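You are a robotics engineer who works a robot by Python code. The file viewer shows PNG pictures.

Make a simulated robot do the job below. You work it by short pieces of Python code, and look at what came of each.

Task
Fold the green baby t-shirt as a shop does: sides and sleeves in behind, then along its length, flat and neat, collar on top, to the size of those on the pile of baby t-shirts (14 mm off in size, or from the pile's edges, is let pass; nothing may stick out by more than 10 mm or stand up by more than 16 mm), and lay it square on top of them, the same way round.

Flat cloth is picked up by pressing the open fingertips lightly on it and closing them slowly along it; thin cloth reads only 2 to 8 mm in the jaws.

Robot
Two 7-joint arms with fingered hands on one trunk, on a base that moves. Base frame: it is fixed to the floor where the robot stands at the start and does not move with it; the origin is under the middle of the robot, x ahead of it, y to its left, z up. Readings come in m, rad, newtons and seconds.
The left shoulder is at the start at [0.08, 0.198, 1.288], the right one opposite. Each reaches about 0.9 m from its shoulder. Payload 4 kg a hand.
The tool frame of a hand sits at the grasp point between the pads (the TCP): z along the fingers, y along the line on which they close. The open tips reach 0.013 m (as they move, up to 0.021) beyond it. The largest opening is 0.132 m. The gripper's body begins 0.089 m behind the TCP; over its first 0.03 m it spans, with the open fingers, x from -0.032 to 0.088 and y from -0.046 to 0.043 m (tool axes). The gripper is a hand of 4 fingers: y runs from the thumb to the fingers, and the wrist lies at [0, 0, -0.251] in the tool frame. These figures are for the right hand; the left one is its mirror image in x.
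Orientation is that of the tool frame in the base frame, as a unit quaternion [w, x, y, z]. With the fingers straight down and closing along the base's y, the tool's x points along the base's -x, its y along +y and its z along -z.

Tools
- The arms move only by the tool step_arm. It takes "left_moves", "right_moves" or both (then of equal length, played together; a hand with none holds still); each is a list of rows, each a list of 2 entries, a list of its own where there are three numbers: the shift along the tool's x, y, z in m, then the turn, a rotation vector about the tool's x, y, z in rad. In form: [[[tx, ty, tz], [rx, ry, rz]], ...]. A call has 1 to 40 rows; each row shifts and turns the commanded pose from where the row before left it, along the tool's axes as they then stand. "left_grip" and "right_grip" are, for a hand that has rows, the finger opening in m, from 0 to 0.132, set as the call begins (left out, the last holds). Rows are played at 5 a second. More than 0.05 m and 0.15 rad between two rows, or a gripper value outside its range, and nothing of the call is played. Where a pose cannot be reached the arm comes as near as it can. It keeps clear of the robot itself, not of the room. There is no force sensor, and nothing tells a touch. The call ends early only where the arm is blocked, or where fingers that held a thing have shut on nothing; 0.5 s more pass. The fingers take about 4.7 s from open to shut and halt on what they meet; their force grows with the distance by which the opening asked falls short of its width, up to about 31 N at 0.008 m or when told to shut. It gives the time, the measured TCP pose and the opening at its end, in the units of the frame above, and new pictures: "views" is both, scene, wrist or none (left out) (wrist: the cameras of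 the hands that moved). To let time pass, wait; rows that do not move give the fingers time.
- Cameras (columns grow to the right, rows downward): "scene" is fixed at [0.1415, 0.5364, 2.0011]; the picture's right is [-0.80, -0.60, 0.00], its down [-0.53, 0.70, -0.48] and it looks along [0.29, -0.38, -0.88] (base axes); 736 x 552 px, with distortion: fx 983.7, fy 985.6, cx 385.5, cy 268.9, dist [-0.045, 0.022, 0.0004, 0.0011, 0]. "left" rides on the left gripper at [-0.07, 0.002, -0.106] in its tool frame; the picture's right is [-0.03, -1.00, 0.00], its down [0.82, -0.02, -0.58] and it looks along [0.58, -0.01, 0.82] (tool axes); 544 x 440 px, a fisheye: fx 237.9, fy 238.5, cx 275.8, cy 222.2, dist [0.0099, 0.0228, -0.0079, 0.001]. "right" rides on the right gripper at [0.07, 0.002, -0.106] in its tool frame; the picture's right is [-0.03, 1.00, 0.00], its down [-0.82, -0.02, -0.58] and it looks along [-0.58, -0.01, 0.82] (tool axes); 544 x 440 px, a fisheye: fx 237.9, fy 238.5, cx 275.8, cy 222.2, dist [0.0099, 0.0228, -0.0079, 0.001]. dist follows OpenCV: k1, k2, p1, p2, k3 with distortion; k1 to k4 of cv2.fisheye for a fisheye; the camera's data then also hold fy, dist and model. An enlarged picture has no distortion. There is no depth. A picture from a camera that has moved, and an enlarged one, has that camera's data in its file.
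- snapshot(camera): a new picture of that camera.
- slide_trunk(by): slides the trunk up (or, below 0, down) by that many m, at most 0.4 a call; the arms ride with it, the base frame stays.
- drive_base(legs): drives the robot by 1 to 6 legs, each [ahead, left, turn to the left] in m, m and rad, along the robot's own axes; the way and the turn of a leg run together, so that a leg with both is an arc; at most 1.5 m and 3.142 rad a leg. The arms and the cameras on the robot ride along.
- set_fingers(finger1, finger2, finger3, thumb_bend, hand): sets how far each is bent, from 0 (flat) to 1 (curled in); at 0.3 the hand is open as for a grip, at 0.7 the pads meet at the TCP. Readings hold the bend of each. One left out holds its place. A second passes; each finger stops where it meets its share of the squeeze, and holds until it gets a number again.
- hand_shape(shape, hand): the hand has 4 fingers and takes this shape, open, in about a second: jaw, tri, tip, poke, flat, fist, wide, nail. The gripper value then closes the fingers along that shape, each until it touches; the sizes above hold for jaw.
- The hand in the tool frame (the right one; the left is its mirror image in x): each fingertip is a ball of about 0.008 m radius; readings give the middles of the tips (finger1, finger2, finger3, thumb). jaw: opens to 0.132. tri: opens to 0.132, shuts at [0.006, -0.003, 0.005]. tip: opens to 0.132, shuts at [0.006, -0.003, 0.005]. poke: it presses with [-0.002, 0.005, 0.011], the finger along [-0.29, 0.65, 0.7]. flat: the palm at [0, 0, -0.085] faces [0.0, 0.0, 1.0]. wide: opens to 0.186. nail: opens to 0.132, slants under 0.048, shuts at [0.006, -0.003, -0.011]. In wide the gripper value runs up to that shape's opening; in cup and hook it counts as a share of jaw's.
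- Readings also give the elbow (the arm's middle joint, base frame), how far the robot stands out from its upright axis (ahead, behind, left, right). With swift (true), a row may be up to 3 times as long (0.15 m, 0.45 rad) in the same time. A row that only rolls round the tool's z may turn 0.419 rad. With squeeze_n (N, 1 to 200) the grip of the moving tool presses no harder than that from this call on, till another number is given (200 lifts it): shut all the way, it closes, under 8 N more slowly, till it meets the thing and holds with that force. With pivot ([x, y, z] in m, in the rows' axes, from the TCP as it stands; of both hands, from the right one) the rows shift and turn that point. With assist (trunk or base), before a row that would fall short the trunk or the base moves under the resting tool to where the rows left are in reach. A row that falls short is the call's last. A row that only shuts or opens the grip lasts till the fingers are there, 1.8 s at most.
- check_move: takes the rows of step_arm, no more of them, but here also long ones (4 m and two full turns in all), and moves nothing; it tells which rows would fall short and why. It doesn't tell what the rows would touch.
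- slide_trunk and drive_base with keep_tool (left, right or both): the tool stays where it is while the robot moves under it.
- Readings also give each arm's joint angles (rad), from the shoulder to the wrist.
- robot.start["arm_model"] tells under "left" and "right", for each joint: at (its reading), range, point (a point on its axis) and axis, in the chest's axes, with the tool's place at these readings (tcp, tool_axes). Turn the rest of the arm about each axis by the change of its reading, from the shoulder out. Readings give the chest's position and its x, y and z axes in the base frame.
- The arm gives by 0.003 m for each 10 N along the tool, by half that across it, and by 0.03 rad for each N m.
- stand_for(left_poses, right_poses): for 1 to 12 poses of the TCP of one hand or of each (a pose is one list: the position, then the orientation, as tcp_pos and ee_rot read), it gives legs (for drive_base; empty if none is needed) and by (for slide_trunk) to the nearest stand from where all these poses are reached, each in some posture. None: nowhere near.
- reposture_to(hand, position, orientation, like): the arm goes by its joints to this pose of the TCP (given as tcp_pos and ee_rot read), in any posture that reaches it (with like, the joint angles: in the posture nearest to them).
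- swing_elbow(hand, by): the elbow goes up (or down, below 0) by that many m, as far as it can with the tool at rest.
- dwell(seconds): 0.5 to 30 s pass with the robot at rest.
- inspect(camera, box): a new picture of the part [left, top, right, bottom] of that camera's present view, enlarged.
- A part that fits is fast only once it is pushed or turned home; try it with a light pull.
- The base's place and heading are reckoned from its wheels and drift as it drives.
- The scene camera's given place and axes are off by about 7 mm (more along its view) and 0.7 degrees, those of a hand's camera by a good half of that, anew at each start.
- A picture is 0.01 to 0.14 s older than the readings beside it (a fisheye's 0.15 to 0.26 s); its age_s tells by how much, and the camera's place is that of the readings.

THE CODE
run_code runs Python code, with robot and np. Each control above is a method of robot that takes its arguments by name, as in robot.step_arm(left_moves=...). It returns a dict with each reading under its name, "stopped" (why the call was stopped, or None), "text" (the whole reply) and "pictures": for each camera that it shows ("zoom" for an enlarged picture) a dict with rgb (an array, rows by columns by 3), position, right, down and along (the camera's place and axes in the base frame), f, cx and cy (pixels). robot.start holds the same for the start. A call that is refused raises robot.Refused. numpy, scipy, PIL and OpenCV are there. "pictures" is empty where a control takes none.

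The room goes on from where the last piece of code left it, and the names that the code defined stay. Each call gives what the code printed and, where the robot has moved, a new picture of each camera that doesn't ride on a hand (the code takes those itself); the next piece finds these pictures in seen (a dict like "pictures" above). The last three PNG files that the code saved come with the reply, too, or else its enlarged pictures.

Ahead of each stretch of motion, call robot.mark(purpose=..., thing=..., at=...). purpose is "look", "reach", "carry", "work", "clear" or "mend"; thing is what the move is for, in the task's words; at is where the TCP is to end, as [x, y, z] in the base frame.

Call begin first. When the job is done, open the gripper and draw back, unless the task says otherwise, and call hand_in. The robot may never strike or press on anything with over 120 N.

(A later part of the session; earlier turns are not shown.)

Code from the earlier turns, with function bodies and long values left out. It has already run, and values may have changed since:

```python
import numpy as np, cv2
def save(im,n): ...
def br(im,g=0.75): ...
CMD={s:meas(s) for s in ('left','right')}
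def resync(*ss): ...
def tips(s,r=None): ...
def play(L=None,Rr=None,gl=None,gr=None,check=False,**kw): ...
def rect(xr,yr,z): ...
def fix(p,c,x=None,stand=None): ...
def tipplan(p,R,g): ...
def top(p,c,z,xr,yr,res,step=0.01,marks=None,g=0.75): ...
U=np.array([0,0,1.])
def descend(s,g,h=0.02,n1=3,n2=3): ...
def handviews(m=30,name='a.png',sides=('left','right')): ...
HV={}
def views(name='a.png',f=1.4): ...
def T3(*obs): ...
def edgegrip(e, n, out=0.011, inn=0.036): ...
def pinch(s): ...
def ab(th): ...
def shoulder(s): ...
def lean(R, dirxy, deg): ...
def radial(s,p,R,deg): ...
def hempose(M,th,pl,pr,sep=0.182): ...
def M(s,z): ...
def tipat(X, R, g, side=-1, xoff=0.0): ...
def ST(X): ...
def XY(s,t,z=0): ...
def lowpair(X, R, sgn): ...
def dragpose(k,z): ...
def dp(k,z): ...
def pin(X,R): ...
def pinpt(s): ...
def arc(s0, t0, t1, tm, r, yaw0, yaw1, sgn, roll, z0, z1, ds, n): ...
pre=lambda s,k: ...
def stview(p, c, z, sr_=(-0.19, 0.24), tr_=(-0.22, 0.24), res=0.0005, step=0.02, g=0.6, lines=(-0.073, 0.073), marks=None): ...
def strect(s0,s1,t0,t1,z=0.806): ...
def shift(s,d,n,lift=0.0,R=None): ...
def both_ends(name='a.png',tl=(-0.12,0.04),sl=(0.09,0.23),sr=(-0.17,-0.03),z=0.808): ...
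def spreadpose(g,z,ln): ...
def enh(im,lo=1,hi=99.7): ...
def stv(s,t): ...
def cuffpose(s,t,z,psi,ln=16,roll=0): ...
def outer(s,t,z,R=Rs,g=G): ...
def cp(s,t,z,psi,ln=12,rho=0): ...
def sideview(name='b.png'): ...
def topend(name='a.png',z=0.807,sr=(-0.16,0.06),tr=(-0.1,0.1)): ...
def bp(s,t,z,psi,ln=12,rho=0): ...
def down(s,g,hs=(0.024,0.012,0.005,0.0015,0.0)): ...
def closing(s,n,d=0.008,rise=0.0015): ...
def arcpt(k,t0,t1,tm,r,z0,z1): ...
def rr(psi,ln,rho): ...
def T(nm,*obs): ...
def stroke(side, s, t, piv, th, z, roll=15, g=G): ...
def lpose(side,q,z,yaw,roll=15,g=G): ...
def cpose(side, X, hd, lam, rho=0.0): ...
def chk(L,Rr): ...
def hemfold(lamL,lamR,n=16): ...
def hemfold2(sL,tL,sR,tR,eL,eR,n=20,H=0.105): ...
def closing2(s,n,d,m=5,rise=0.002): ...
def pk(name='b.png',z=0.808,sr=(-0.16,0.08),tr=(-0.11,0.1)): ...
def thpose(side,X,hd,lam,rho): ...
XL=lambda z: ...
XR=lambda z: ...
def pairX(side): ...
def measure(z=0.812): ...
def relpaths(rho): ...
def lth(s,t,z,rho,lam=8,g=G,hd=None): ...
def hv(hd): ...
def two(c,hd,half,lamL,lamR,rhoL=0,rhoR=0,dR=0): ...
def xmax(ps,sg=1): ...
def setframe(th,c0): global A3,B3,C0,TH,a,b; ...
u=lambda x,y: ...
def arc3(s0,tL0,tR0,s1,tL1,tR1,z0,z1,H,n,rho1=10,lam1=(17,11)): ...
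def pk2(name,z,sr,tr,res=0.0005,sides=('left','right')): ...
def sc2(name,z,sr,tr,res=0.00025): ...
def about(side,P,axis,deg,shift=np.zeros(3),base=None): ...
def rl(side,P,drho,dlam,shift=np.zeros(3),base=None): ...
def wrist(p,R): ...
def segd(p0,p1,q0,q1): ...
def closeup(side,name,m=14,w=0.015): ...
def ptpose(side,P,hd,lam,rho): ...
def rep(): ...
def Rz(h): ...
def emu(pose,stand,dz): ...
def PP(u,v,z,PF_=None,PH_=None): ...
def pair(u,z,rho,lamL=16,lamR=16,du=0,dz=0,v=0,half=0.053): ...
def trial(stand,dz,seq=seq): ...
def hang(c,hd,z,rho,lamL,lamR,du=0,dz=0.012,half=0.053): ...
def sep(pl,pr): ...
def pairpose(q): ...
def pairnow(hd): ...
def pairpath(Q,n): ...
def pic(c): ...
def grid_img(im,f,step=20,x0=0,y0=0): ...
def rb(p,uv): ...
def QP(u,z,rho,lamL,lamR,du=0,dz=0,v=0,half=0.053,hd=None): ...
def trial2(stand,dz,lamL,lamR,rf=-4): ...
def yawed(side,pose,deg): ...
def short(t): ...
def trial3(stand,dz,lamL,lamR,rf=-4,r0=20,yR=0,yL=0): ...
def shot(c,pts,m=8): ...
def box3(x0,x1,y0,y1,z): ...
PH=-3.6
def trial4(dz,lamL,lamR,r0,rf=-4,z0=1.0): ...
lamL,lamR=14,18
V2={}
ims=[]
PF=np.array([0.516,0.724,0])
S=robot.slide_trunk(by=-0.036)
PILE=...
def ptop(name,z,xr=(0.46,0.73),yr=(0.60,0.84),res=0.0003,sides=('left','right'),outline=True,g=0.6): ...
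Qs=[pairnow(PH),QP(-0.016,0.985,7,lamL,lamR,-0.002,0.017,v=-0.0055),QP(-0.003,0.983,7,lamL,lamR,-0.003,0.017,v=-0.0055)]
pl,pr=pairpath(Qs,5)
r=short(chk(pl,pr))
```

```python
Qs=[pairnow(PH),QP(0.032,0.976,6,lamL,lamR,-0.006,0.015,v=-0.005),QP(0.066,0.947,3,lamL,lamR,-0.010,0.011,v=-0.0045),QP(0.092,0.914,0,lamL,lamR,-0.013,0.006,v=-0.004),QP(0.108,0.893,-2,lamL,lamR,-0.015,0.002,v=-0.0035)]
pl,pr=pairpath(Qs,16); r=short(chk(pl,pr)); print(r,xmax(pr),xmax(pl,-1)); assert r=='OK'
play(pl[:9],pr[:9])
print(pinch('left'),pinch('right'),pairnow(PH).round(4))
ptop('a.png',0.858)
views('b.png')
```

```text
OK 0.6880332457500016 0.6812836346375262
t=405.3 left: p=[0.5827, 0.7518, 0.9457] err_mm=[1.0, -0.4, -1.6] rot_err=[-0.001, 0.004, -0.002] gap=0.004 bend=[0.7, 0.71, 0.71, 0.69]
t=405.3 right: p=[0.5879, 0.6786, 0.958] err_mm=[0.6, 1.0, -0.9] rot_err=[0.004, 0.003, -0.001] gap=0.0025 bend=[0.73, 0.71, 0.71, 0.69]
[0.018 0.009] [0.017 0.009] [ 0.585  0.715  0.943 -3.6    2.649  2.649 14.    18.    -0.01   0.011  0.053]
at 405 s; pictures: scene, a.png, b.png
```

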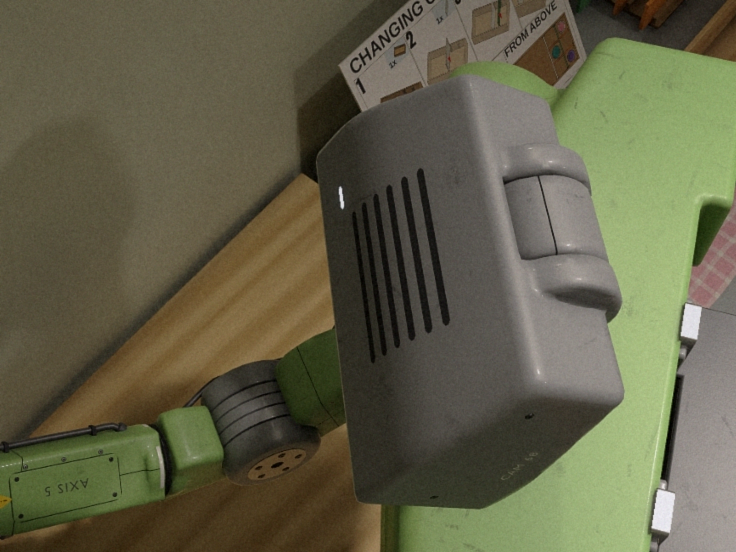

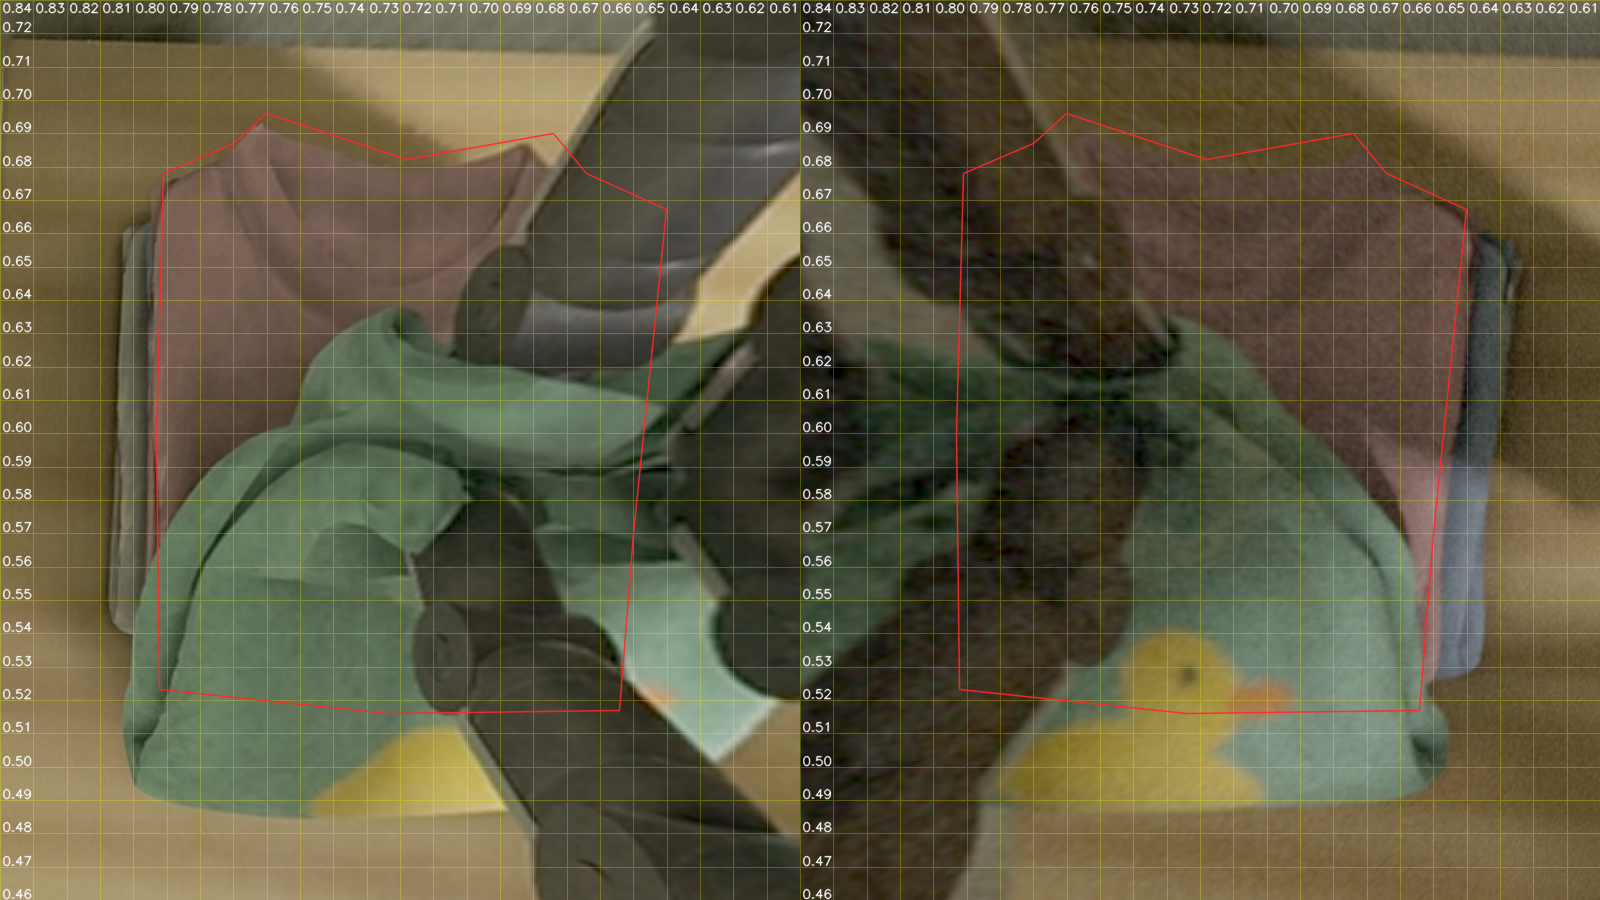

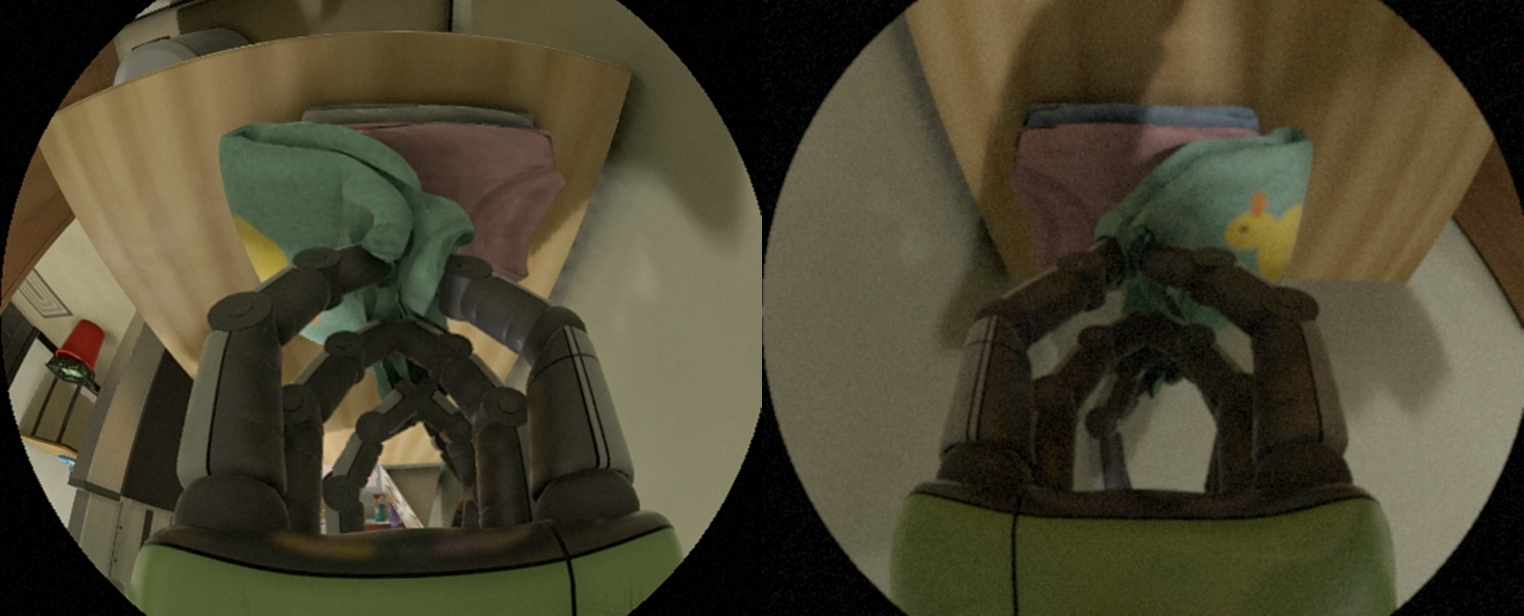

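```python
Qs=[pairnow(PH),QP(0.100,0.917,0,lamL,lamR,-0.012,0.006,v=-0.004),QP(0.122,0.895,-2,lamL,lamR,-0.013,0.002,v=-0.0035)]
pl,pr=pairpath(Qs,9); r=short(chk(pl,pr)); print(r,xmax(pr),xmax(pl,-1)); assert r=='OK'
play(pl,pr)
print(pinch('left'),pinch('right'),pairnow(PH).round(4))
ptop('a.png',0.865)
views('b.png')
```

```text
OK 0.7010075932195692 0.6962540355639502
t=407.7 left: p=[0.6342, 0.7495, 0.9022] err_mm=[0.5, -0.4, -1.0] rot_err=[0.001, -0.001, 0.0] gap=0.004 bend=[0.7, 0.71, 0.71, 0.69]
t=407.7 right: p=[0.6419, 0.6752, 0.9064] err_mm=[-0.1, 0.1, 0.1] rot_err=[0.003, 0.001, -0.0] gap=0.0023 bend=[0.73, 0.71, 0.71, 0.69]
[0.018 0.009] [0.017 0.009] [ 0.637  0.713  0.895 -3.6   -2.    -2.    14.    18.    -0.013  0.002  0.053]
at 408 s; pictures: scene, a.png, b.png
```

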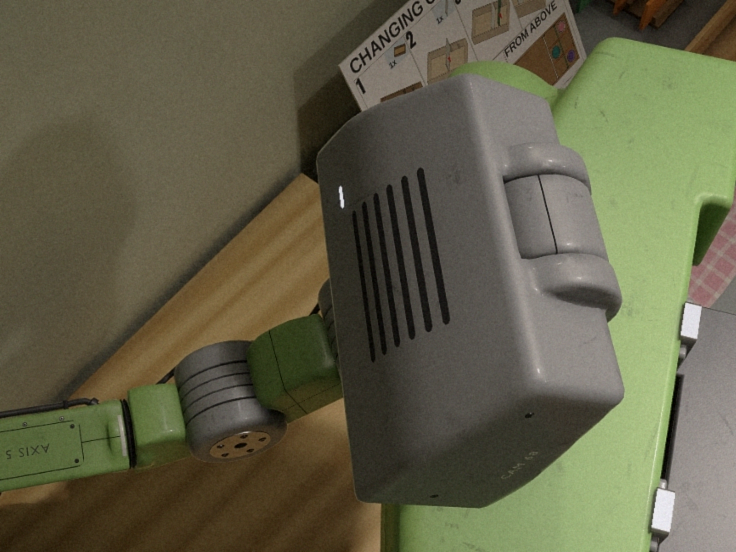

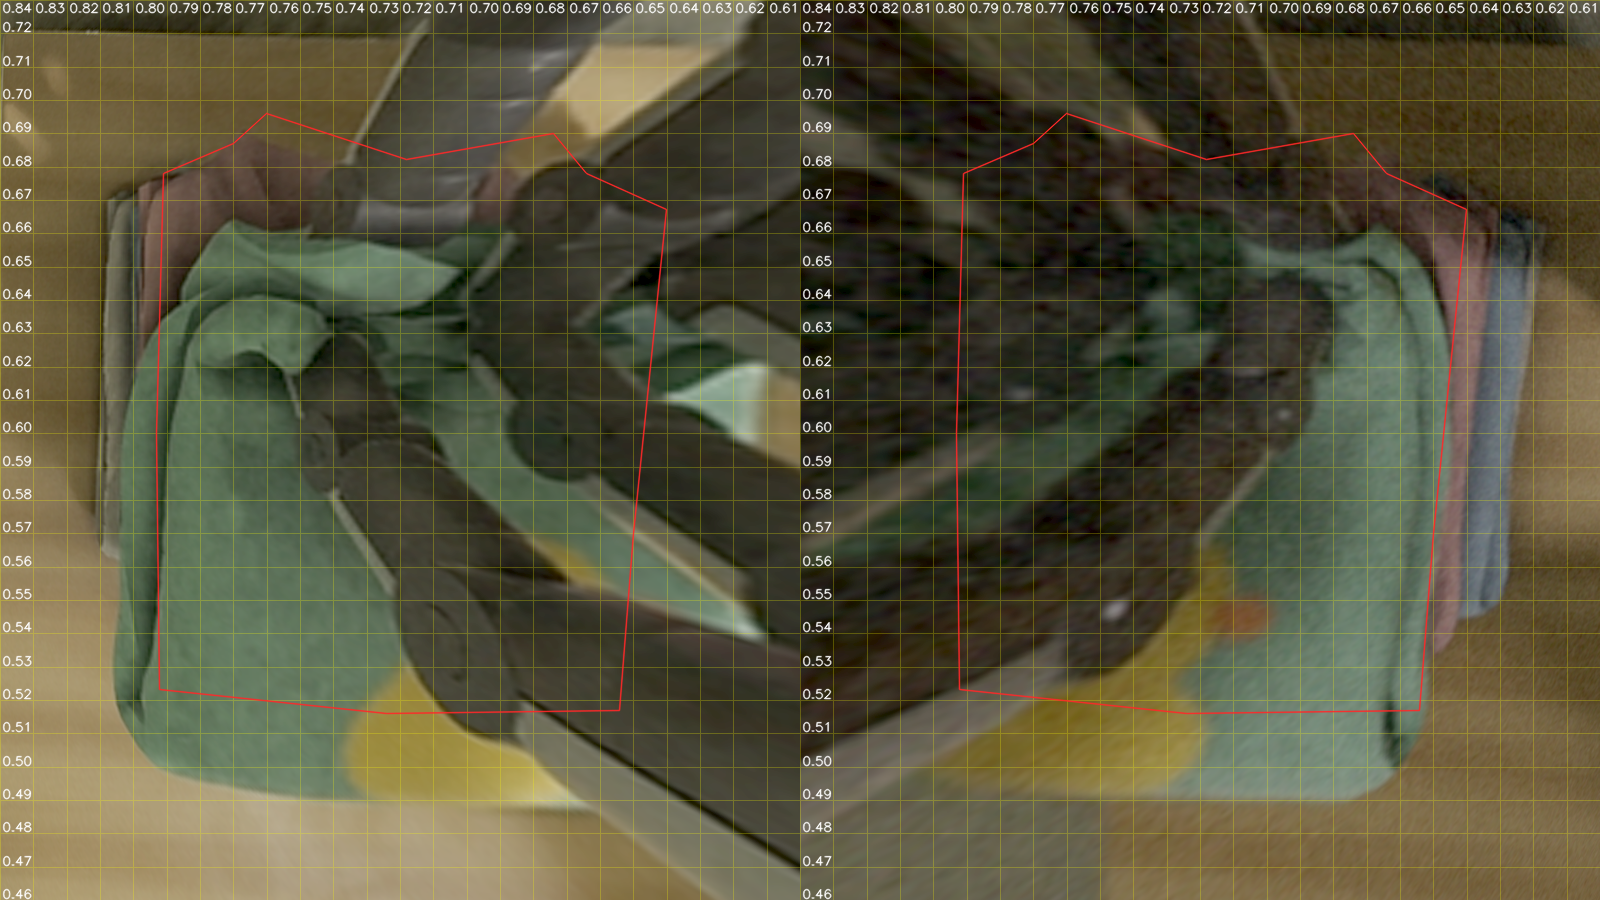

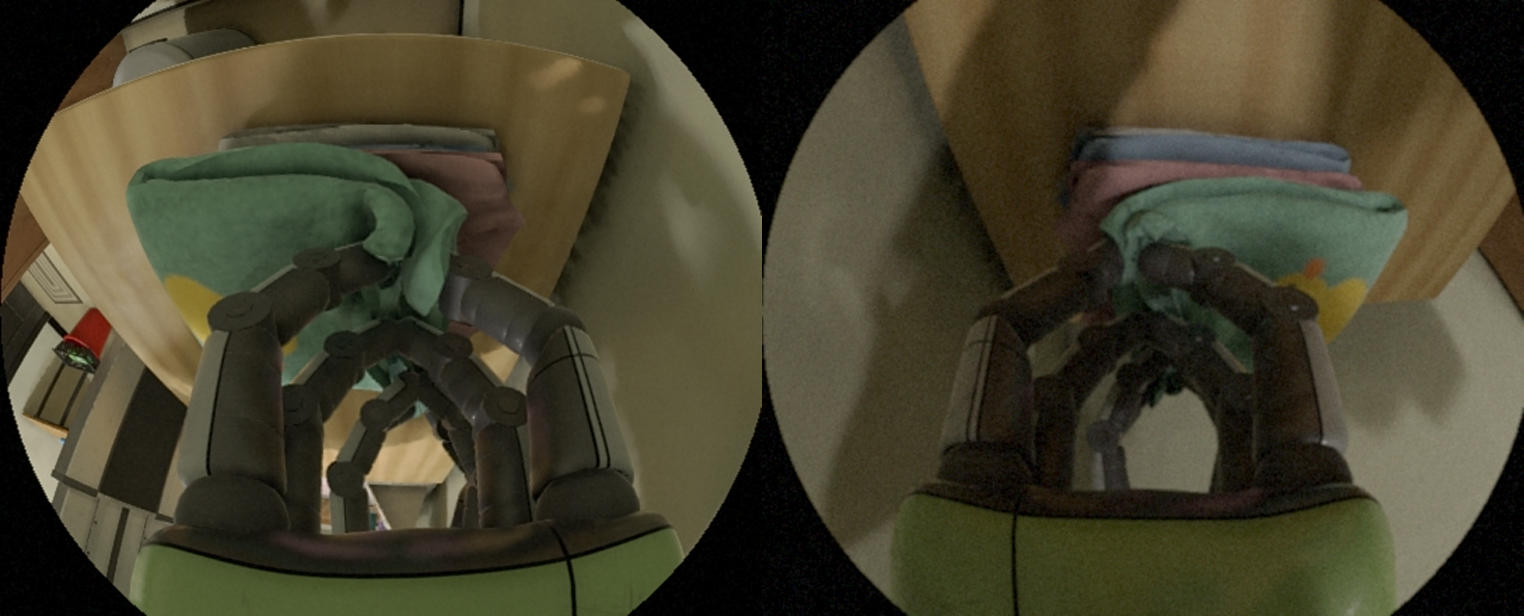

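```python
Qs=[pairnow(PH),QP(0.132,0.891,-3,lamL,lamR,-0.012,0.001,v=-0.007),QP(0.140,0.886,-4,lamL,lamR,-0.011,0.0,v=-0.009)]
pl,pr=pairpath(Qs,6); r=short(chk(pl,pr)); print(r,xmax(pr),xmax(pl,-1)); assert r=='OK'
play(pl,pr)
print(pinch('left'),pinch('right'),pairnow(PH).round(4))
ptop('a.png',0.865)
handviews(75,'b.png')
views('c.png')
```

```text
OK 0.7222338752975678 0.7188472032300594
t=409.3 left: p=[0.6528, 0.7427, 0.8935] err_mm=[0.2, -0.5, -1.7] rot_err=[-0.001, 0.001, -0.0] gap=0.004 bend=[0.7, 0.71, 0.71, 0.69]
t=409.3 right: p=[0.659, 0.6688, 0.8959] err_mm=[-0.0, 0.3, -0.4] rot_err=[0.008, -0.0, 0.002] gap=0.0021 bend=[0.73, 0.71, 0.71, 0.69]
[0.018 0.009] [0.014 0.009] [ 0.655  0.706  0.886 -3.6   -4.    -4.    14.    18.    -0.011  0.     0.053]
at 409 s; pictures: scene, a.png, b.png, c.png
```

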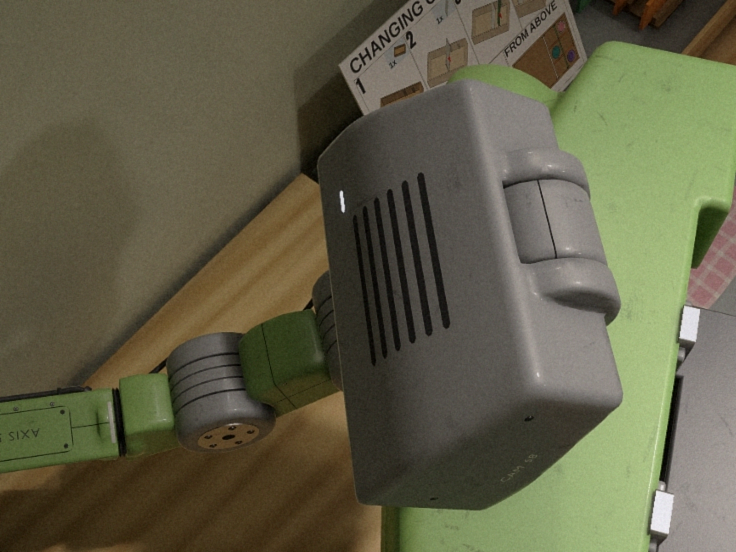

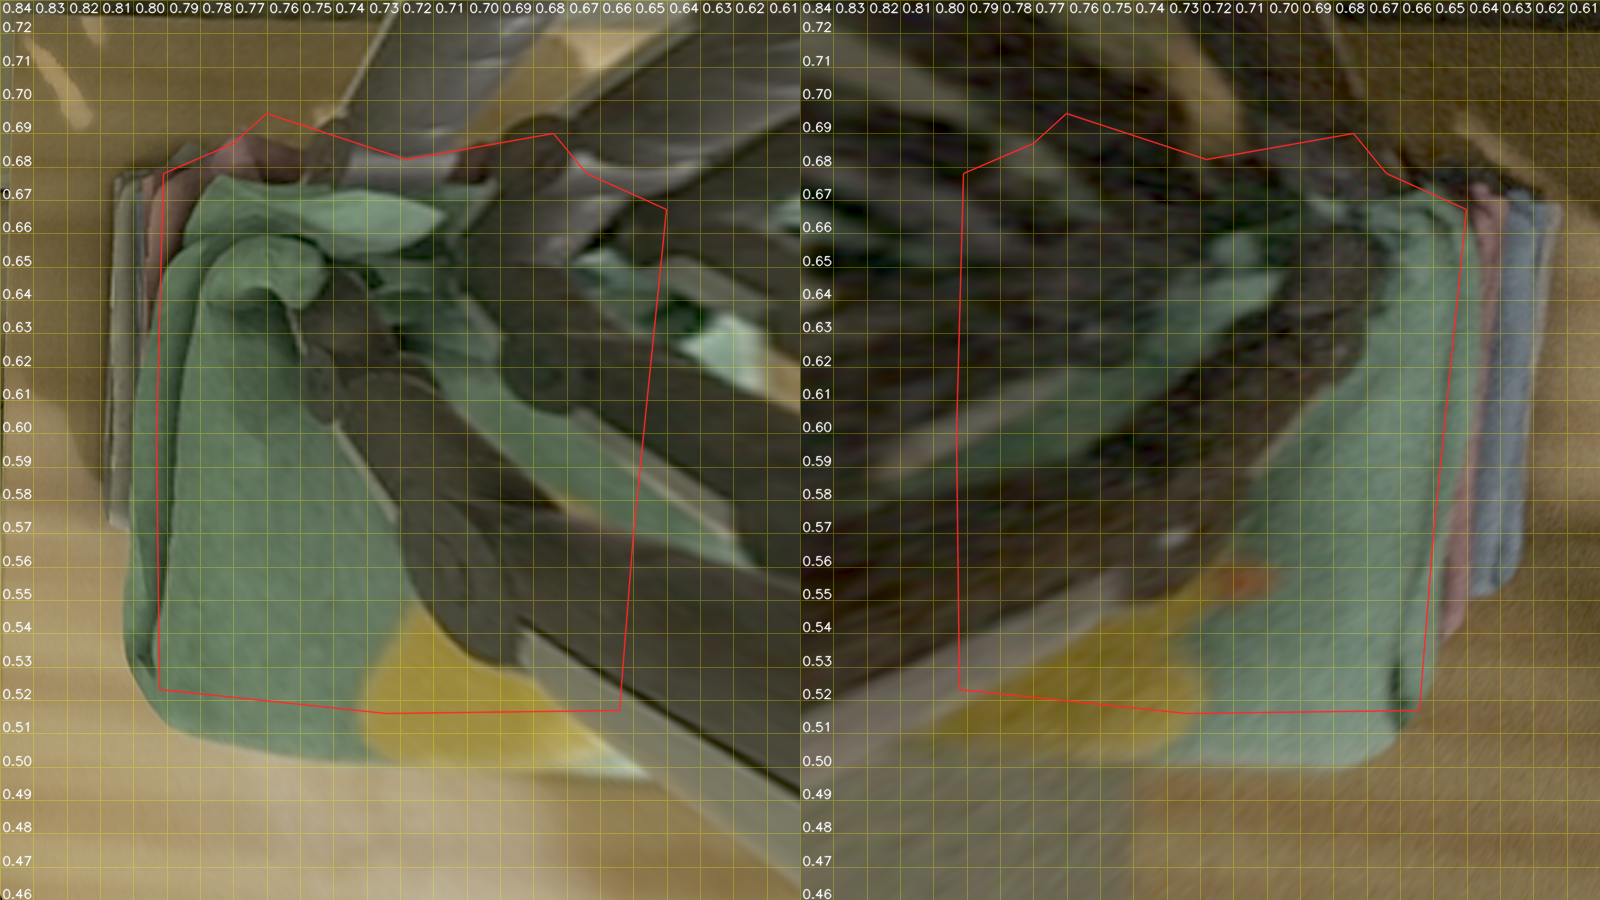

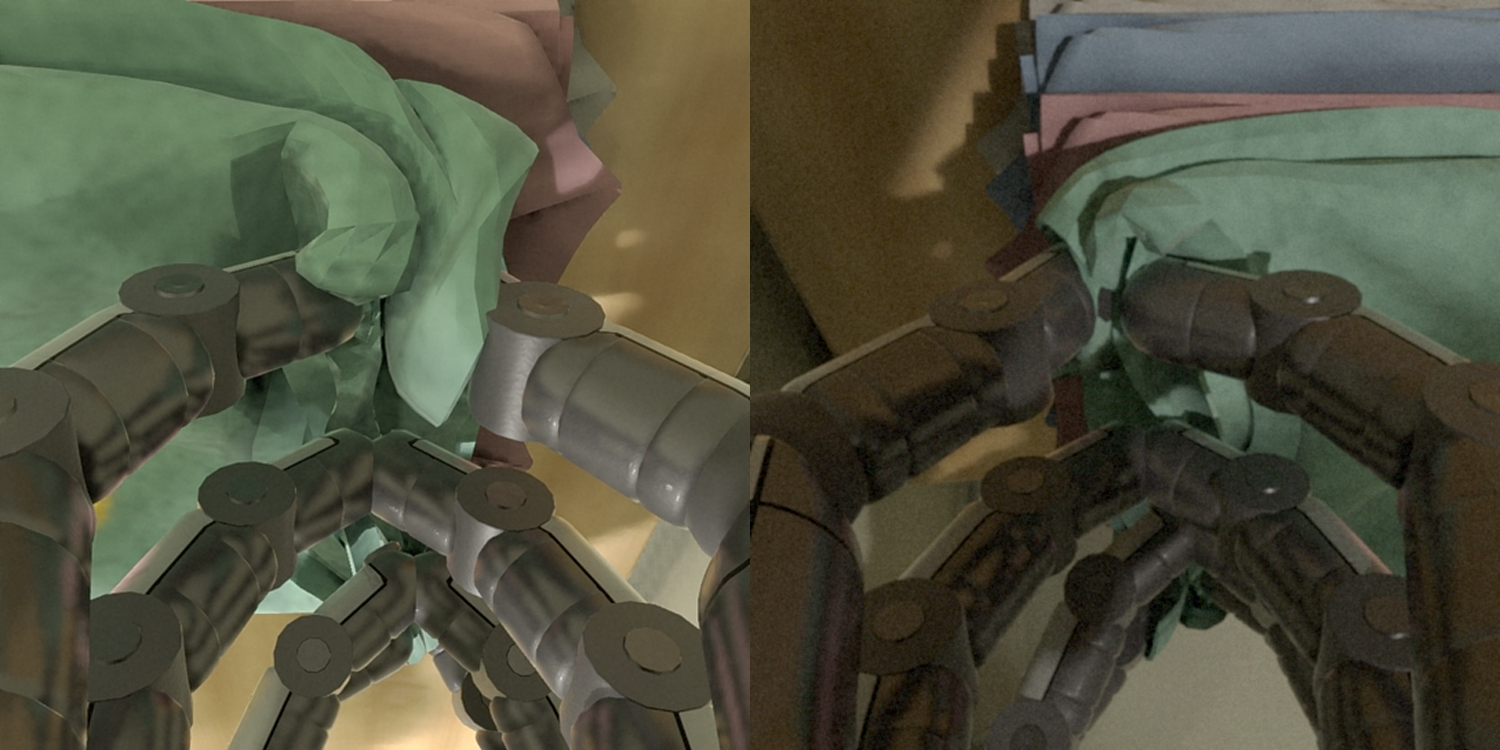

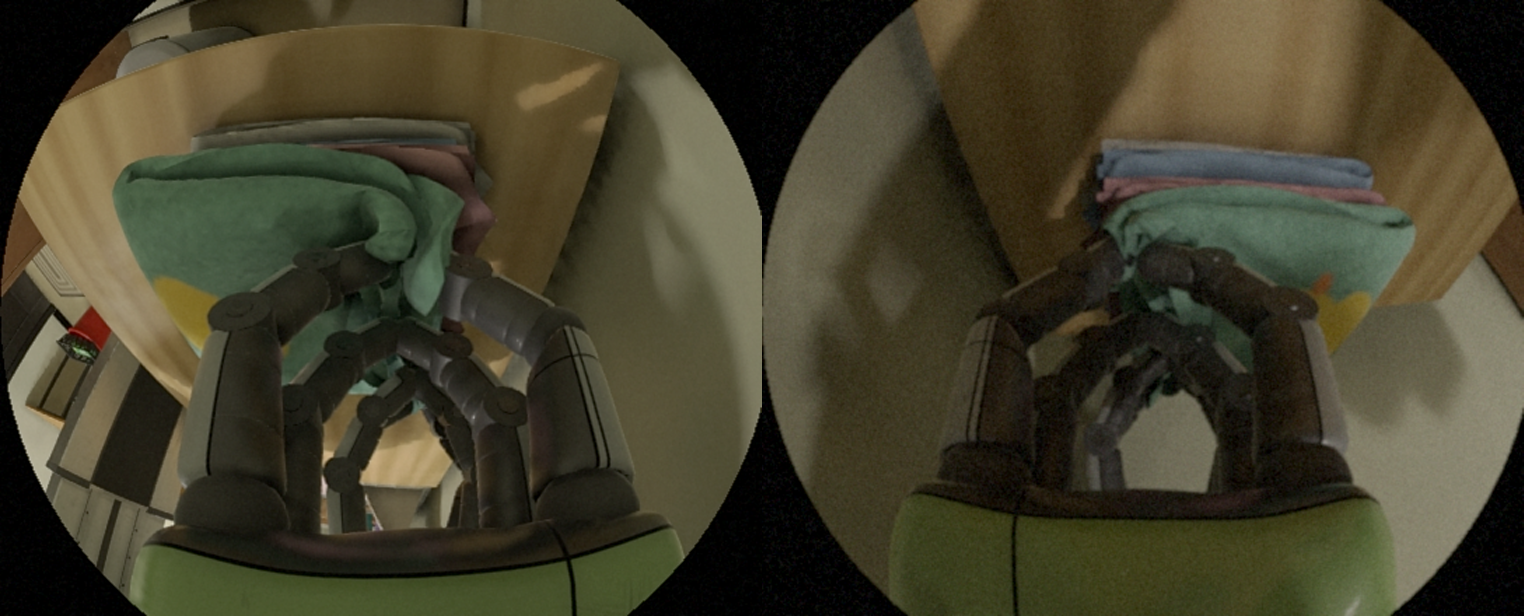

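```python
Qs=[pairnow(PH),QP(0.143,0.882,-3,lamL,lamR,-0.0155,0.0,v=-0.0085)]
pl,pr=pairpath(Qs,3); r=short(chk(pl,pr)); print(r,xmax(pr),xmax(pl,-1)); assert r=='OK'
play(pl,pr)
def UV(X):
    X=np.asarray(X,float)-PF; return np.stack([X@np.r_[hv(PH)[:2],0],X@np.r_[hv(PH+90)[:2],0],X[...,2]],-1)
for s in ('left','right'): print(s,pinch(s),UV(tips(s)).round(4).tolist(),S[s+'_bend'])
ptop('a.png',0.865)
```

```text
OK 0.7252117479172017 0.7184497004508965
t=410.5 left: p=[0.6538, 0.7436, 0.8902] err_mm=[0.6, -0.1, -1.0] rot_err=[-0.003, 0.007, 0.001] gap=0.0042 bend=[0.7, 0.71, 0.71, 0.69]
t=410.5 right: p=[0.6647, 0.6695, 0.892] err_mm=[0.6, 0.8, -0.3] rot_err=[0.001, -0.004, 0.002] gap=0.0021 bend=[0.73, 0.71, 0.71, 0.69]
left [0.018 0.009] [[0.1262, 0.045, 0.8835], [0.1328, 0.0098, 0.8883], [0.1416, 0.0096, 0.8878], [0.1443, 0.045, 0.8799]] [0.7, 0.71, 0.71, 0.69]
right [0.014 0.009] [[0.1476, -0.0622, 0.8873], [0.1474, -0.0257, 0.8925], [0.156, -0.0258, 0.8914], [0.1616, -0.0604, 0.8801]] [0.73, 0.71, 0.71, 0.69]
at 410 s; pictures: scene, a.png
```

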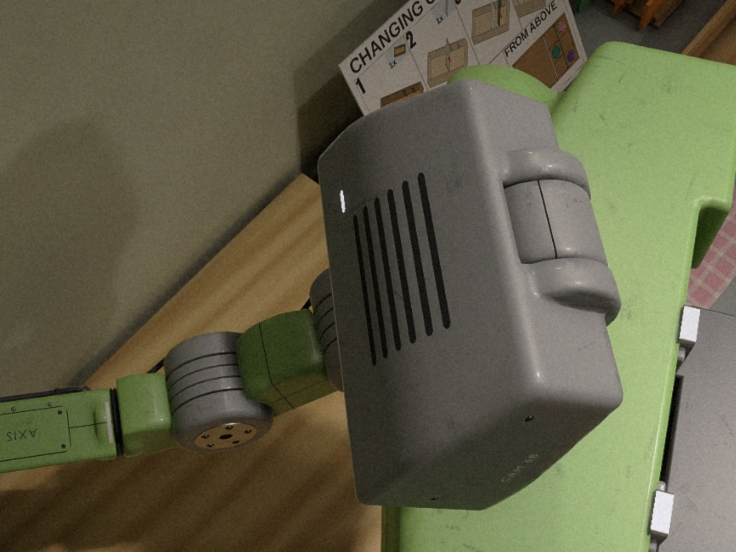

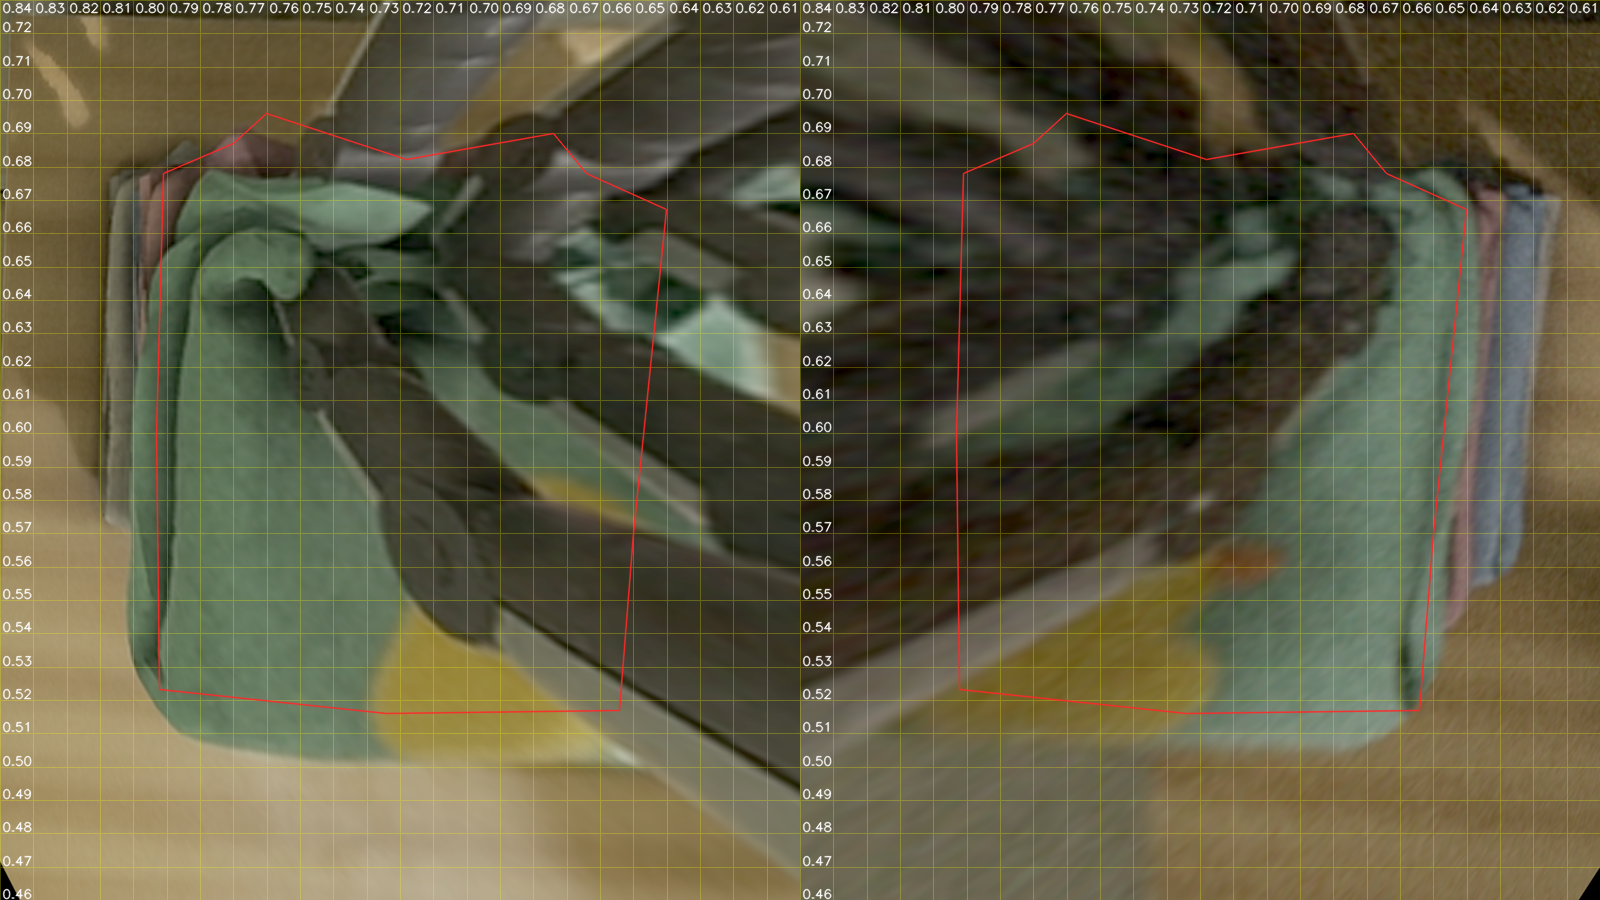

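```python
robot.mark(purpose='clear',thing='folded green baby t-shirt',at=PP(0.17,0.03,0.93).tolist())
S=robot.set_fingers(finger1=0.69,thumb_bend=0.57,hand='left')
S=robot.set_fingers(finger1=0.69,thumb_bend=0.59,hand='right')
for s in ('left','right'): print(s,pinch(s),UV(tips(s)).round(4).tolist(),S[s+'_bend'])
handviews(75,'b.png')
```

```text
left [0.04  0.009] [[0.1275, 0.0446, 0.8813], [0.1329, 0.01, 0.8883], [0.1416, 0.0097, 0.8877], [0.1673, 0.0454, 0.8789]] [0.69, 0.71, 0.71, 0.56]
right [0.035 0.009] [[0.1418, -0.0605, 0.8826], [0.1472, -0.0263, 0.8927], [0.1558, -0.0264, 0.8915], [0.1767, -0.0604, 0.8807]] [0.69, 0.71, 0.71, 0.59]
at 412 s; pictures: scene, b.png
```

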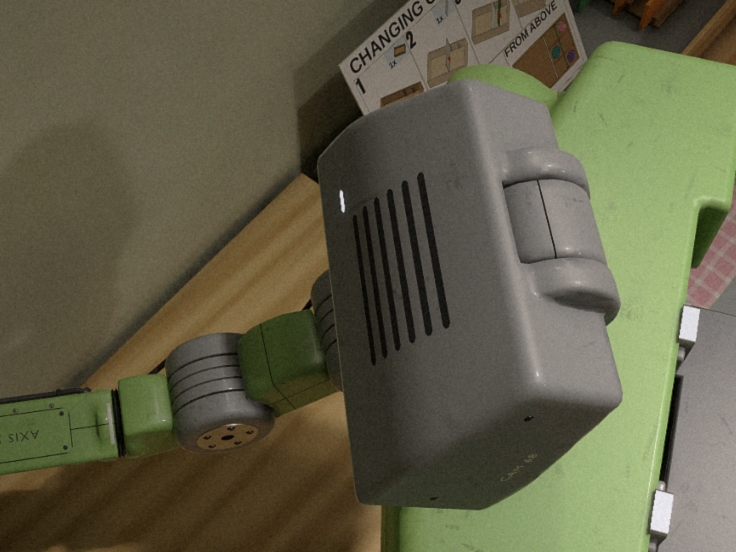

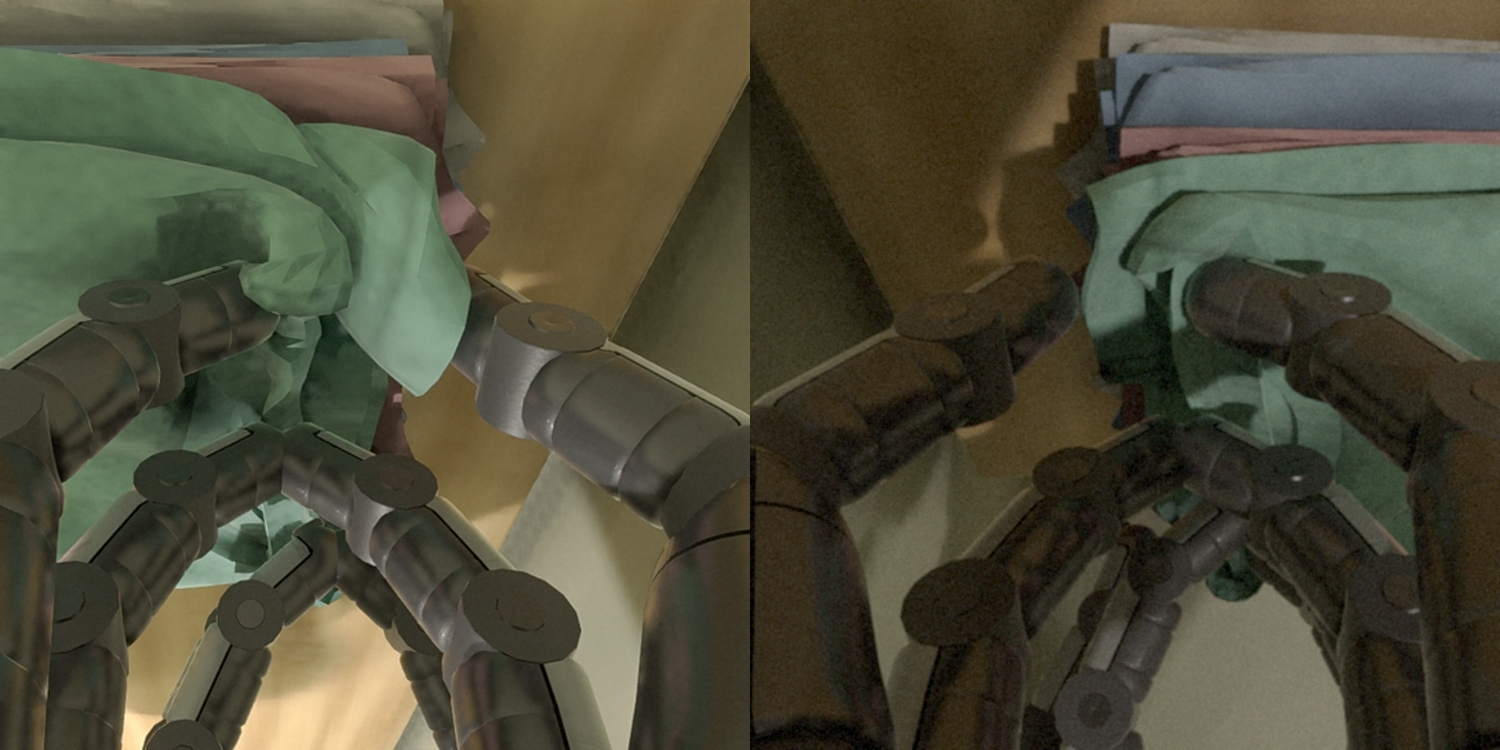

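```python
def look(c,pts,name,m=10,f=1.7,g=0.6):
    p,q=shot(c,pts,m); HV[c]=q
    save(cv2.resize(br(q['rgb'],g),None,fx=f,fy=f,interpolation=cv2.INTER_CUBIC),name); return q
qL=look('left',box3(0.61,0.69,0.70,0.79,0.868),'a.png',f=1.9)
qR=look('right',box3(0.61,0.69,0.64,0.73,0.868),'b.png',f=1.9,g=0.5)
```

```text
at 412 s; pictures: a.png, b.png
```

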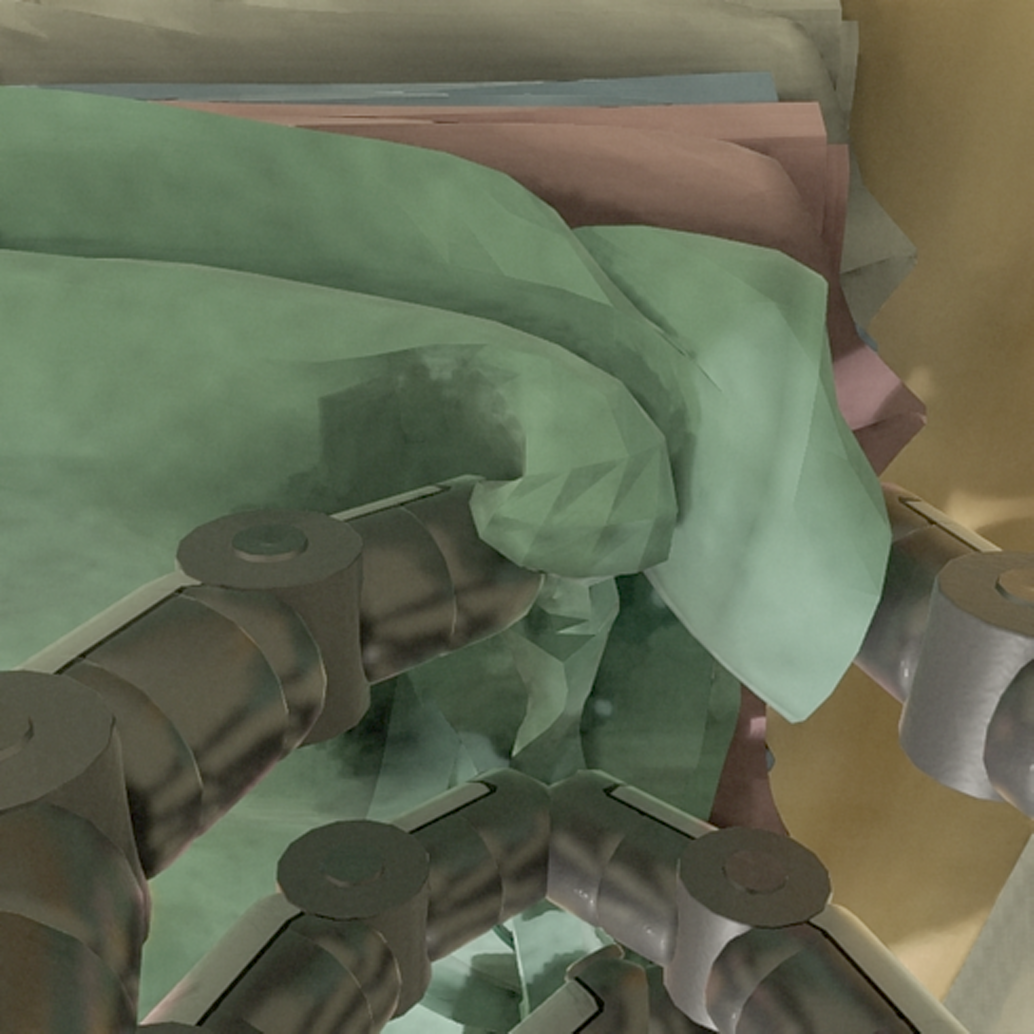

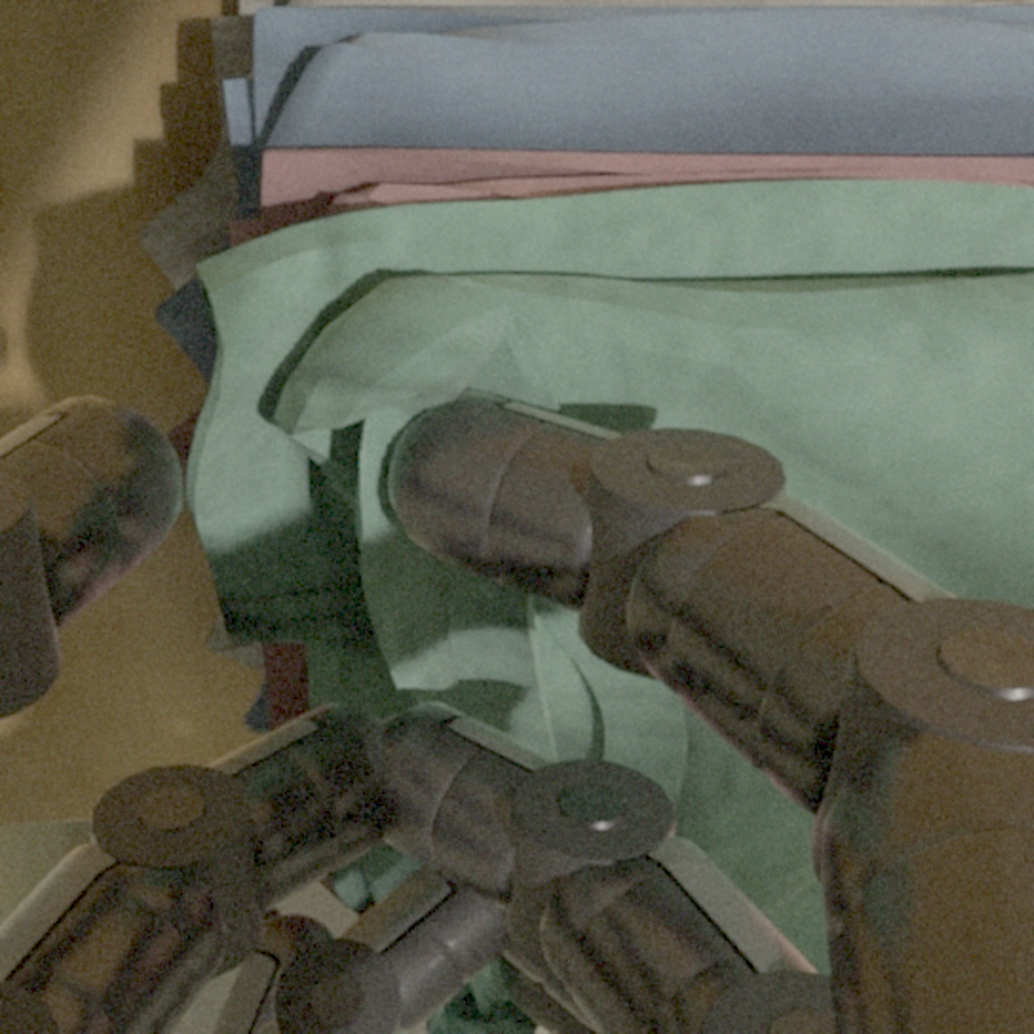

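```python
F3=np.r_[hv(PH)[:2],0]; G3=np.r_[hv(PH+90)[:2],0]
def rp(side,P,drho,shift,base=None,dlam=0):
    q=about(side,P,G3,-drho,base=base)
    return about(side,P,F3,(-1 if side=='left' else 1)*dlam,shift,base=q)
bL,bR=CMD['left'],CMD['right']; fL=tips('left')[0]; fR=tips('right')[0]
L=[rp('left',fL,r,d*F3-h*U,bL) for r,d,h in ((0,0.003,0.001),(1,0.008,0.002),(3,0.014,0.0025),(5,0.019,0.003),(6,0.021,0.003))]
Rr=[rp('right',fR,r,d*F3-h*U,bR) for r,d,h in ((1,0.001,0.002),(3,0.004,0.0045),(5,0.009,0.006),(7,0.014,0.0065),(8,0.016,0.0065))]
r=short(chk(L,Rr)); print(r,xmax(Rr),xmax(L,-1)); assert r=='OK'
robot.mark(purpose='work',thing='smooth the shoulders of the green baby t-shirt',at=L[-1][0].tolist())
play(L,Rr)
for s in ('left','right'): print(s,pinch(s),UV(tips(s)).round(4).tolist(),S[s+'_bend'])
handviews(80,'b.png')
ptop('a.png',0.865)
```

```text
OK 0.7293657574494647 0.7287347673803185
t=413.7 left: p=[0.6726, 0.742, 0.8884] err_mm=[-0.5, -0.4, -0.6] rot_err=[-0.001, 0.005, 0.002] gap=0.0267 bend=[0.68, 0.71, 0.71, 0.56]
t=413.7 right: p=[0.6773, 0.6687, 0.8883] err_mm=[-1.3, 0.9, 1.3] rot_err=[0.006, 0.004, 0.001] gap=0.0225 bend=[0.68, 0.71, 0.71, 0.59]
left [0.043 0.009] [[0.1442, 0.0436, 0.8778], [0.1519, 0.0094, 0.8861], [0.1607, 0.0092, 0.8865], [0.187, 0.045, 0.8806]] [0.68, 0.71, 0.71, 0.56]
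right [0.037 0.009] [[0.1535, -0.0609, 0.8775], [0.16, -0.0257, 0.8883], [0.1687, -0.0258, 0.8883], [0.1907, -0.0599, 0.8802]] [0.68, 0.71, 0.71, 0.59]
at 414 s; pictures: scene, b.png, a.png
```

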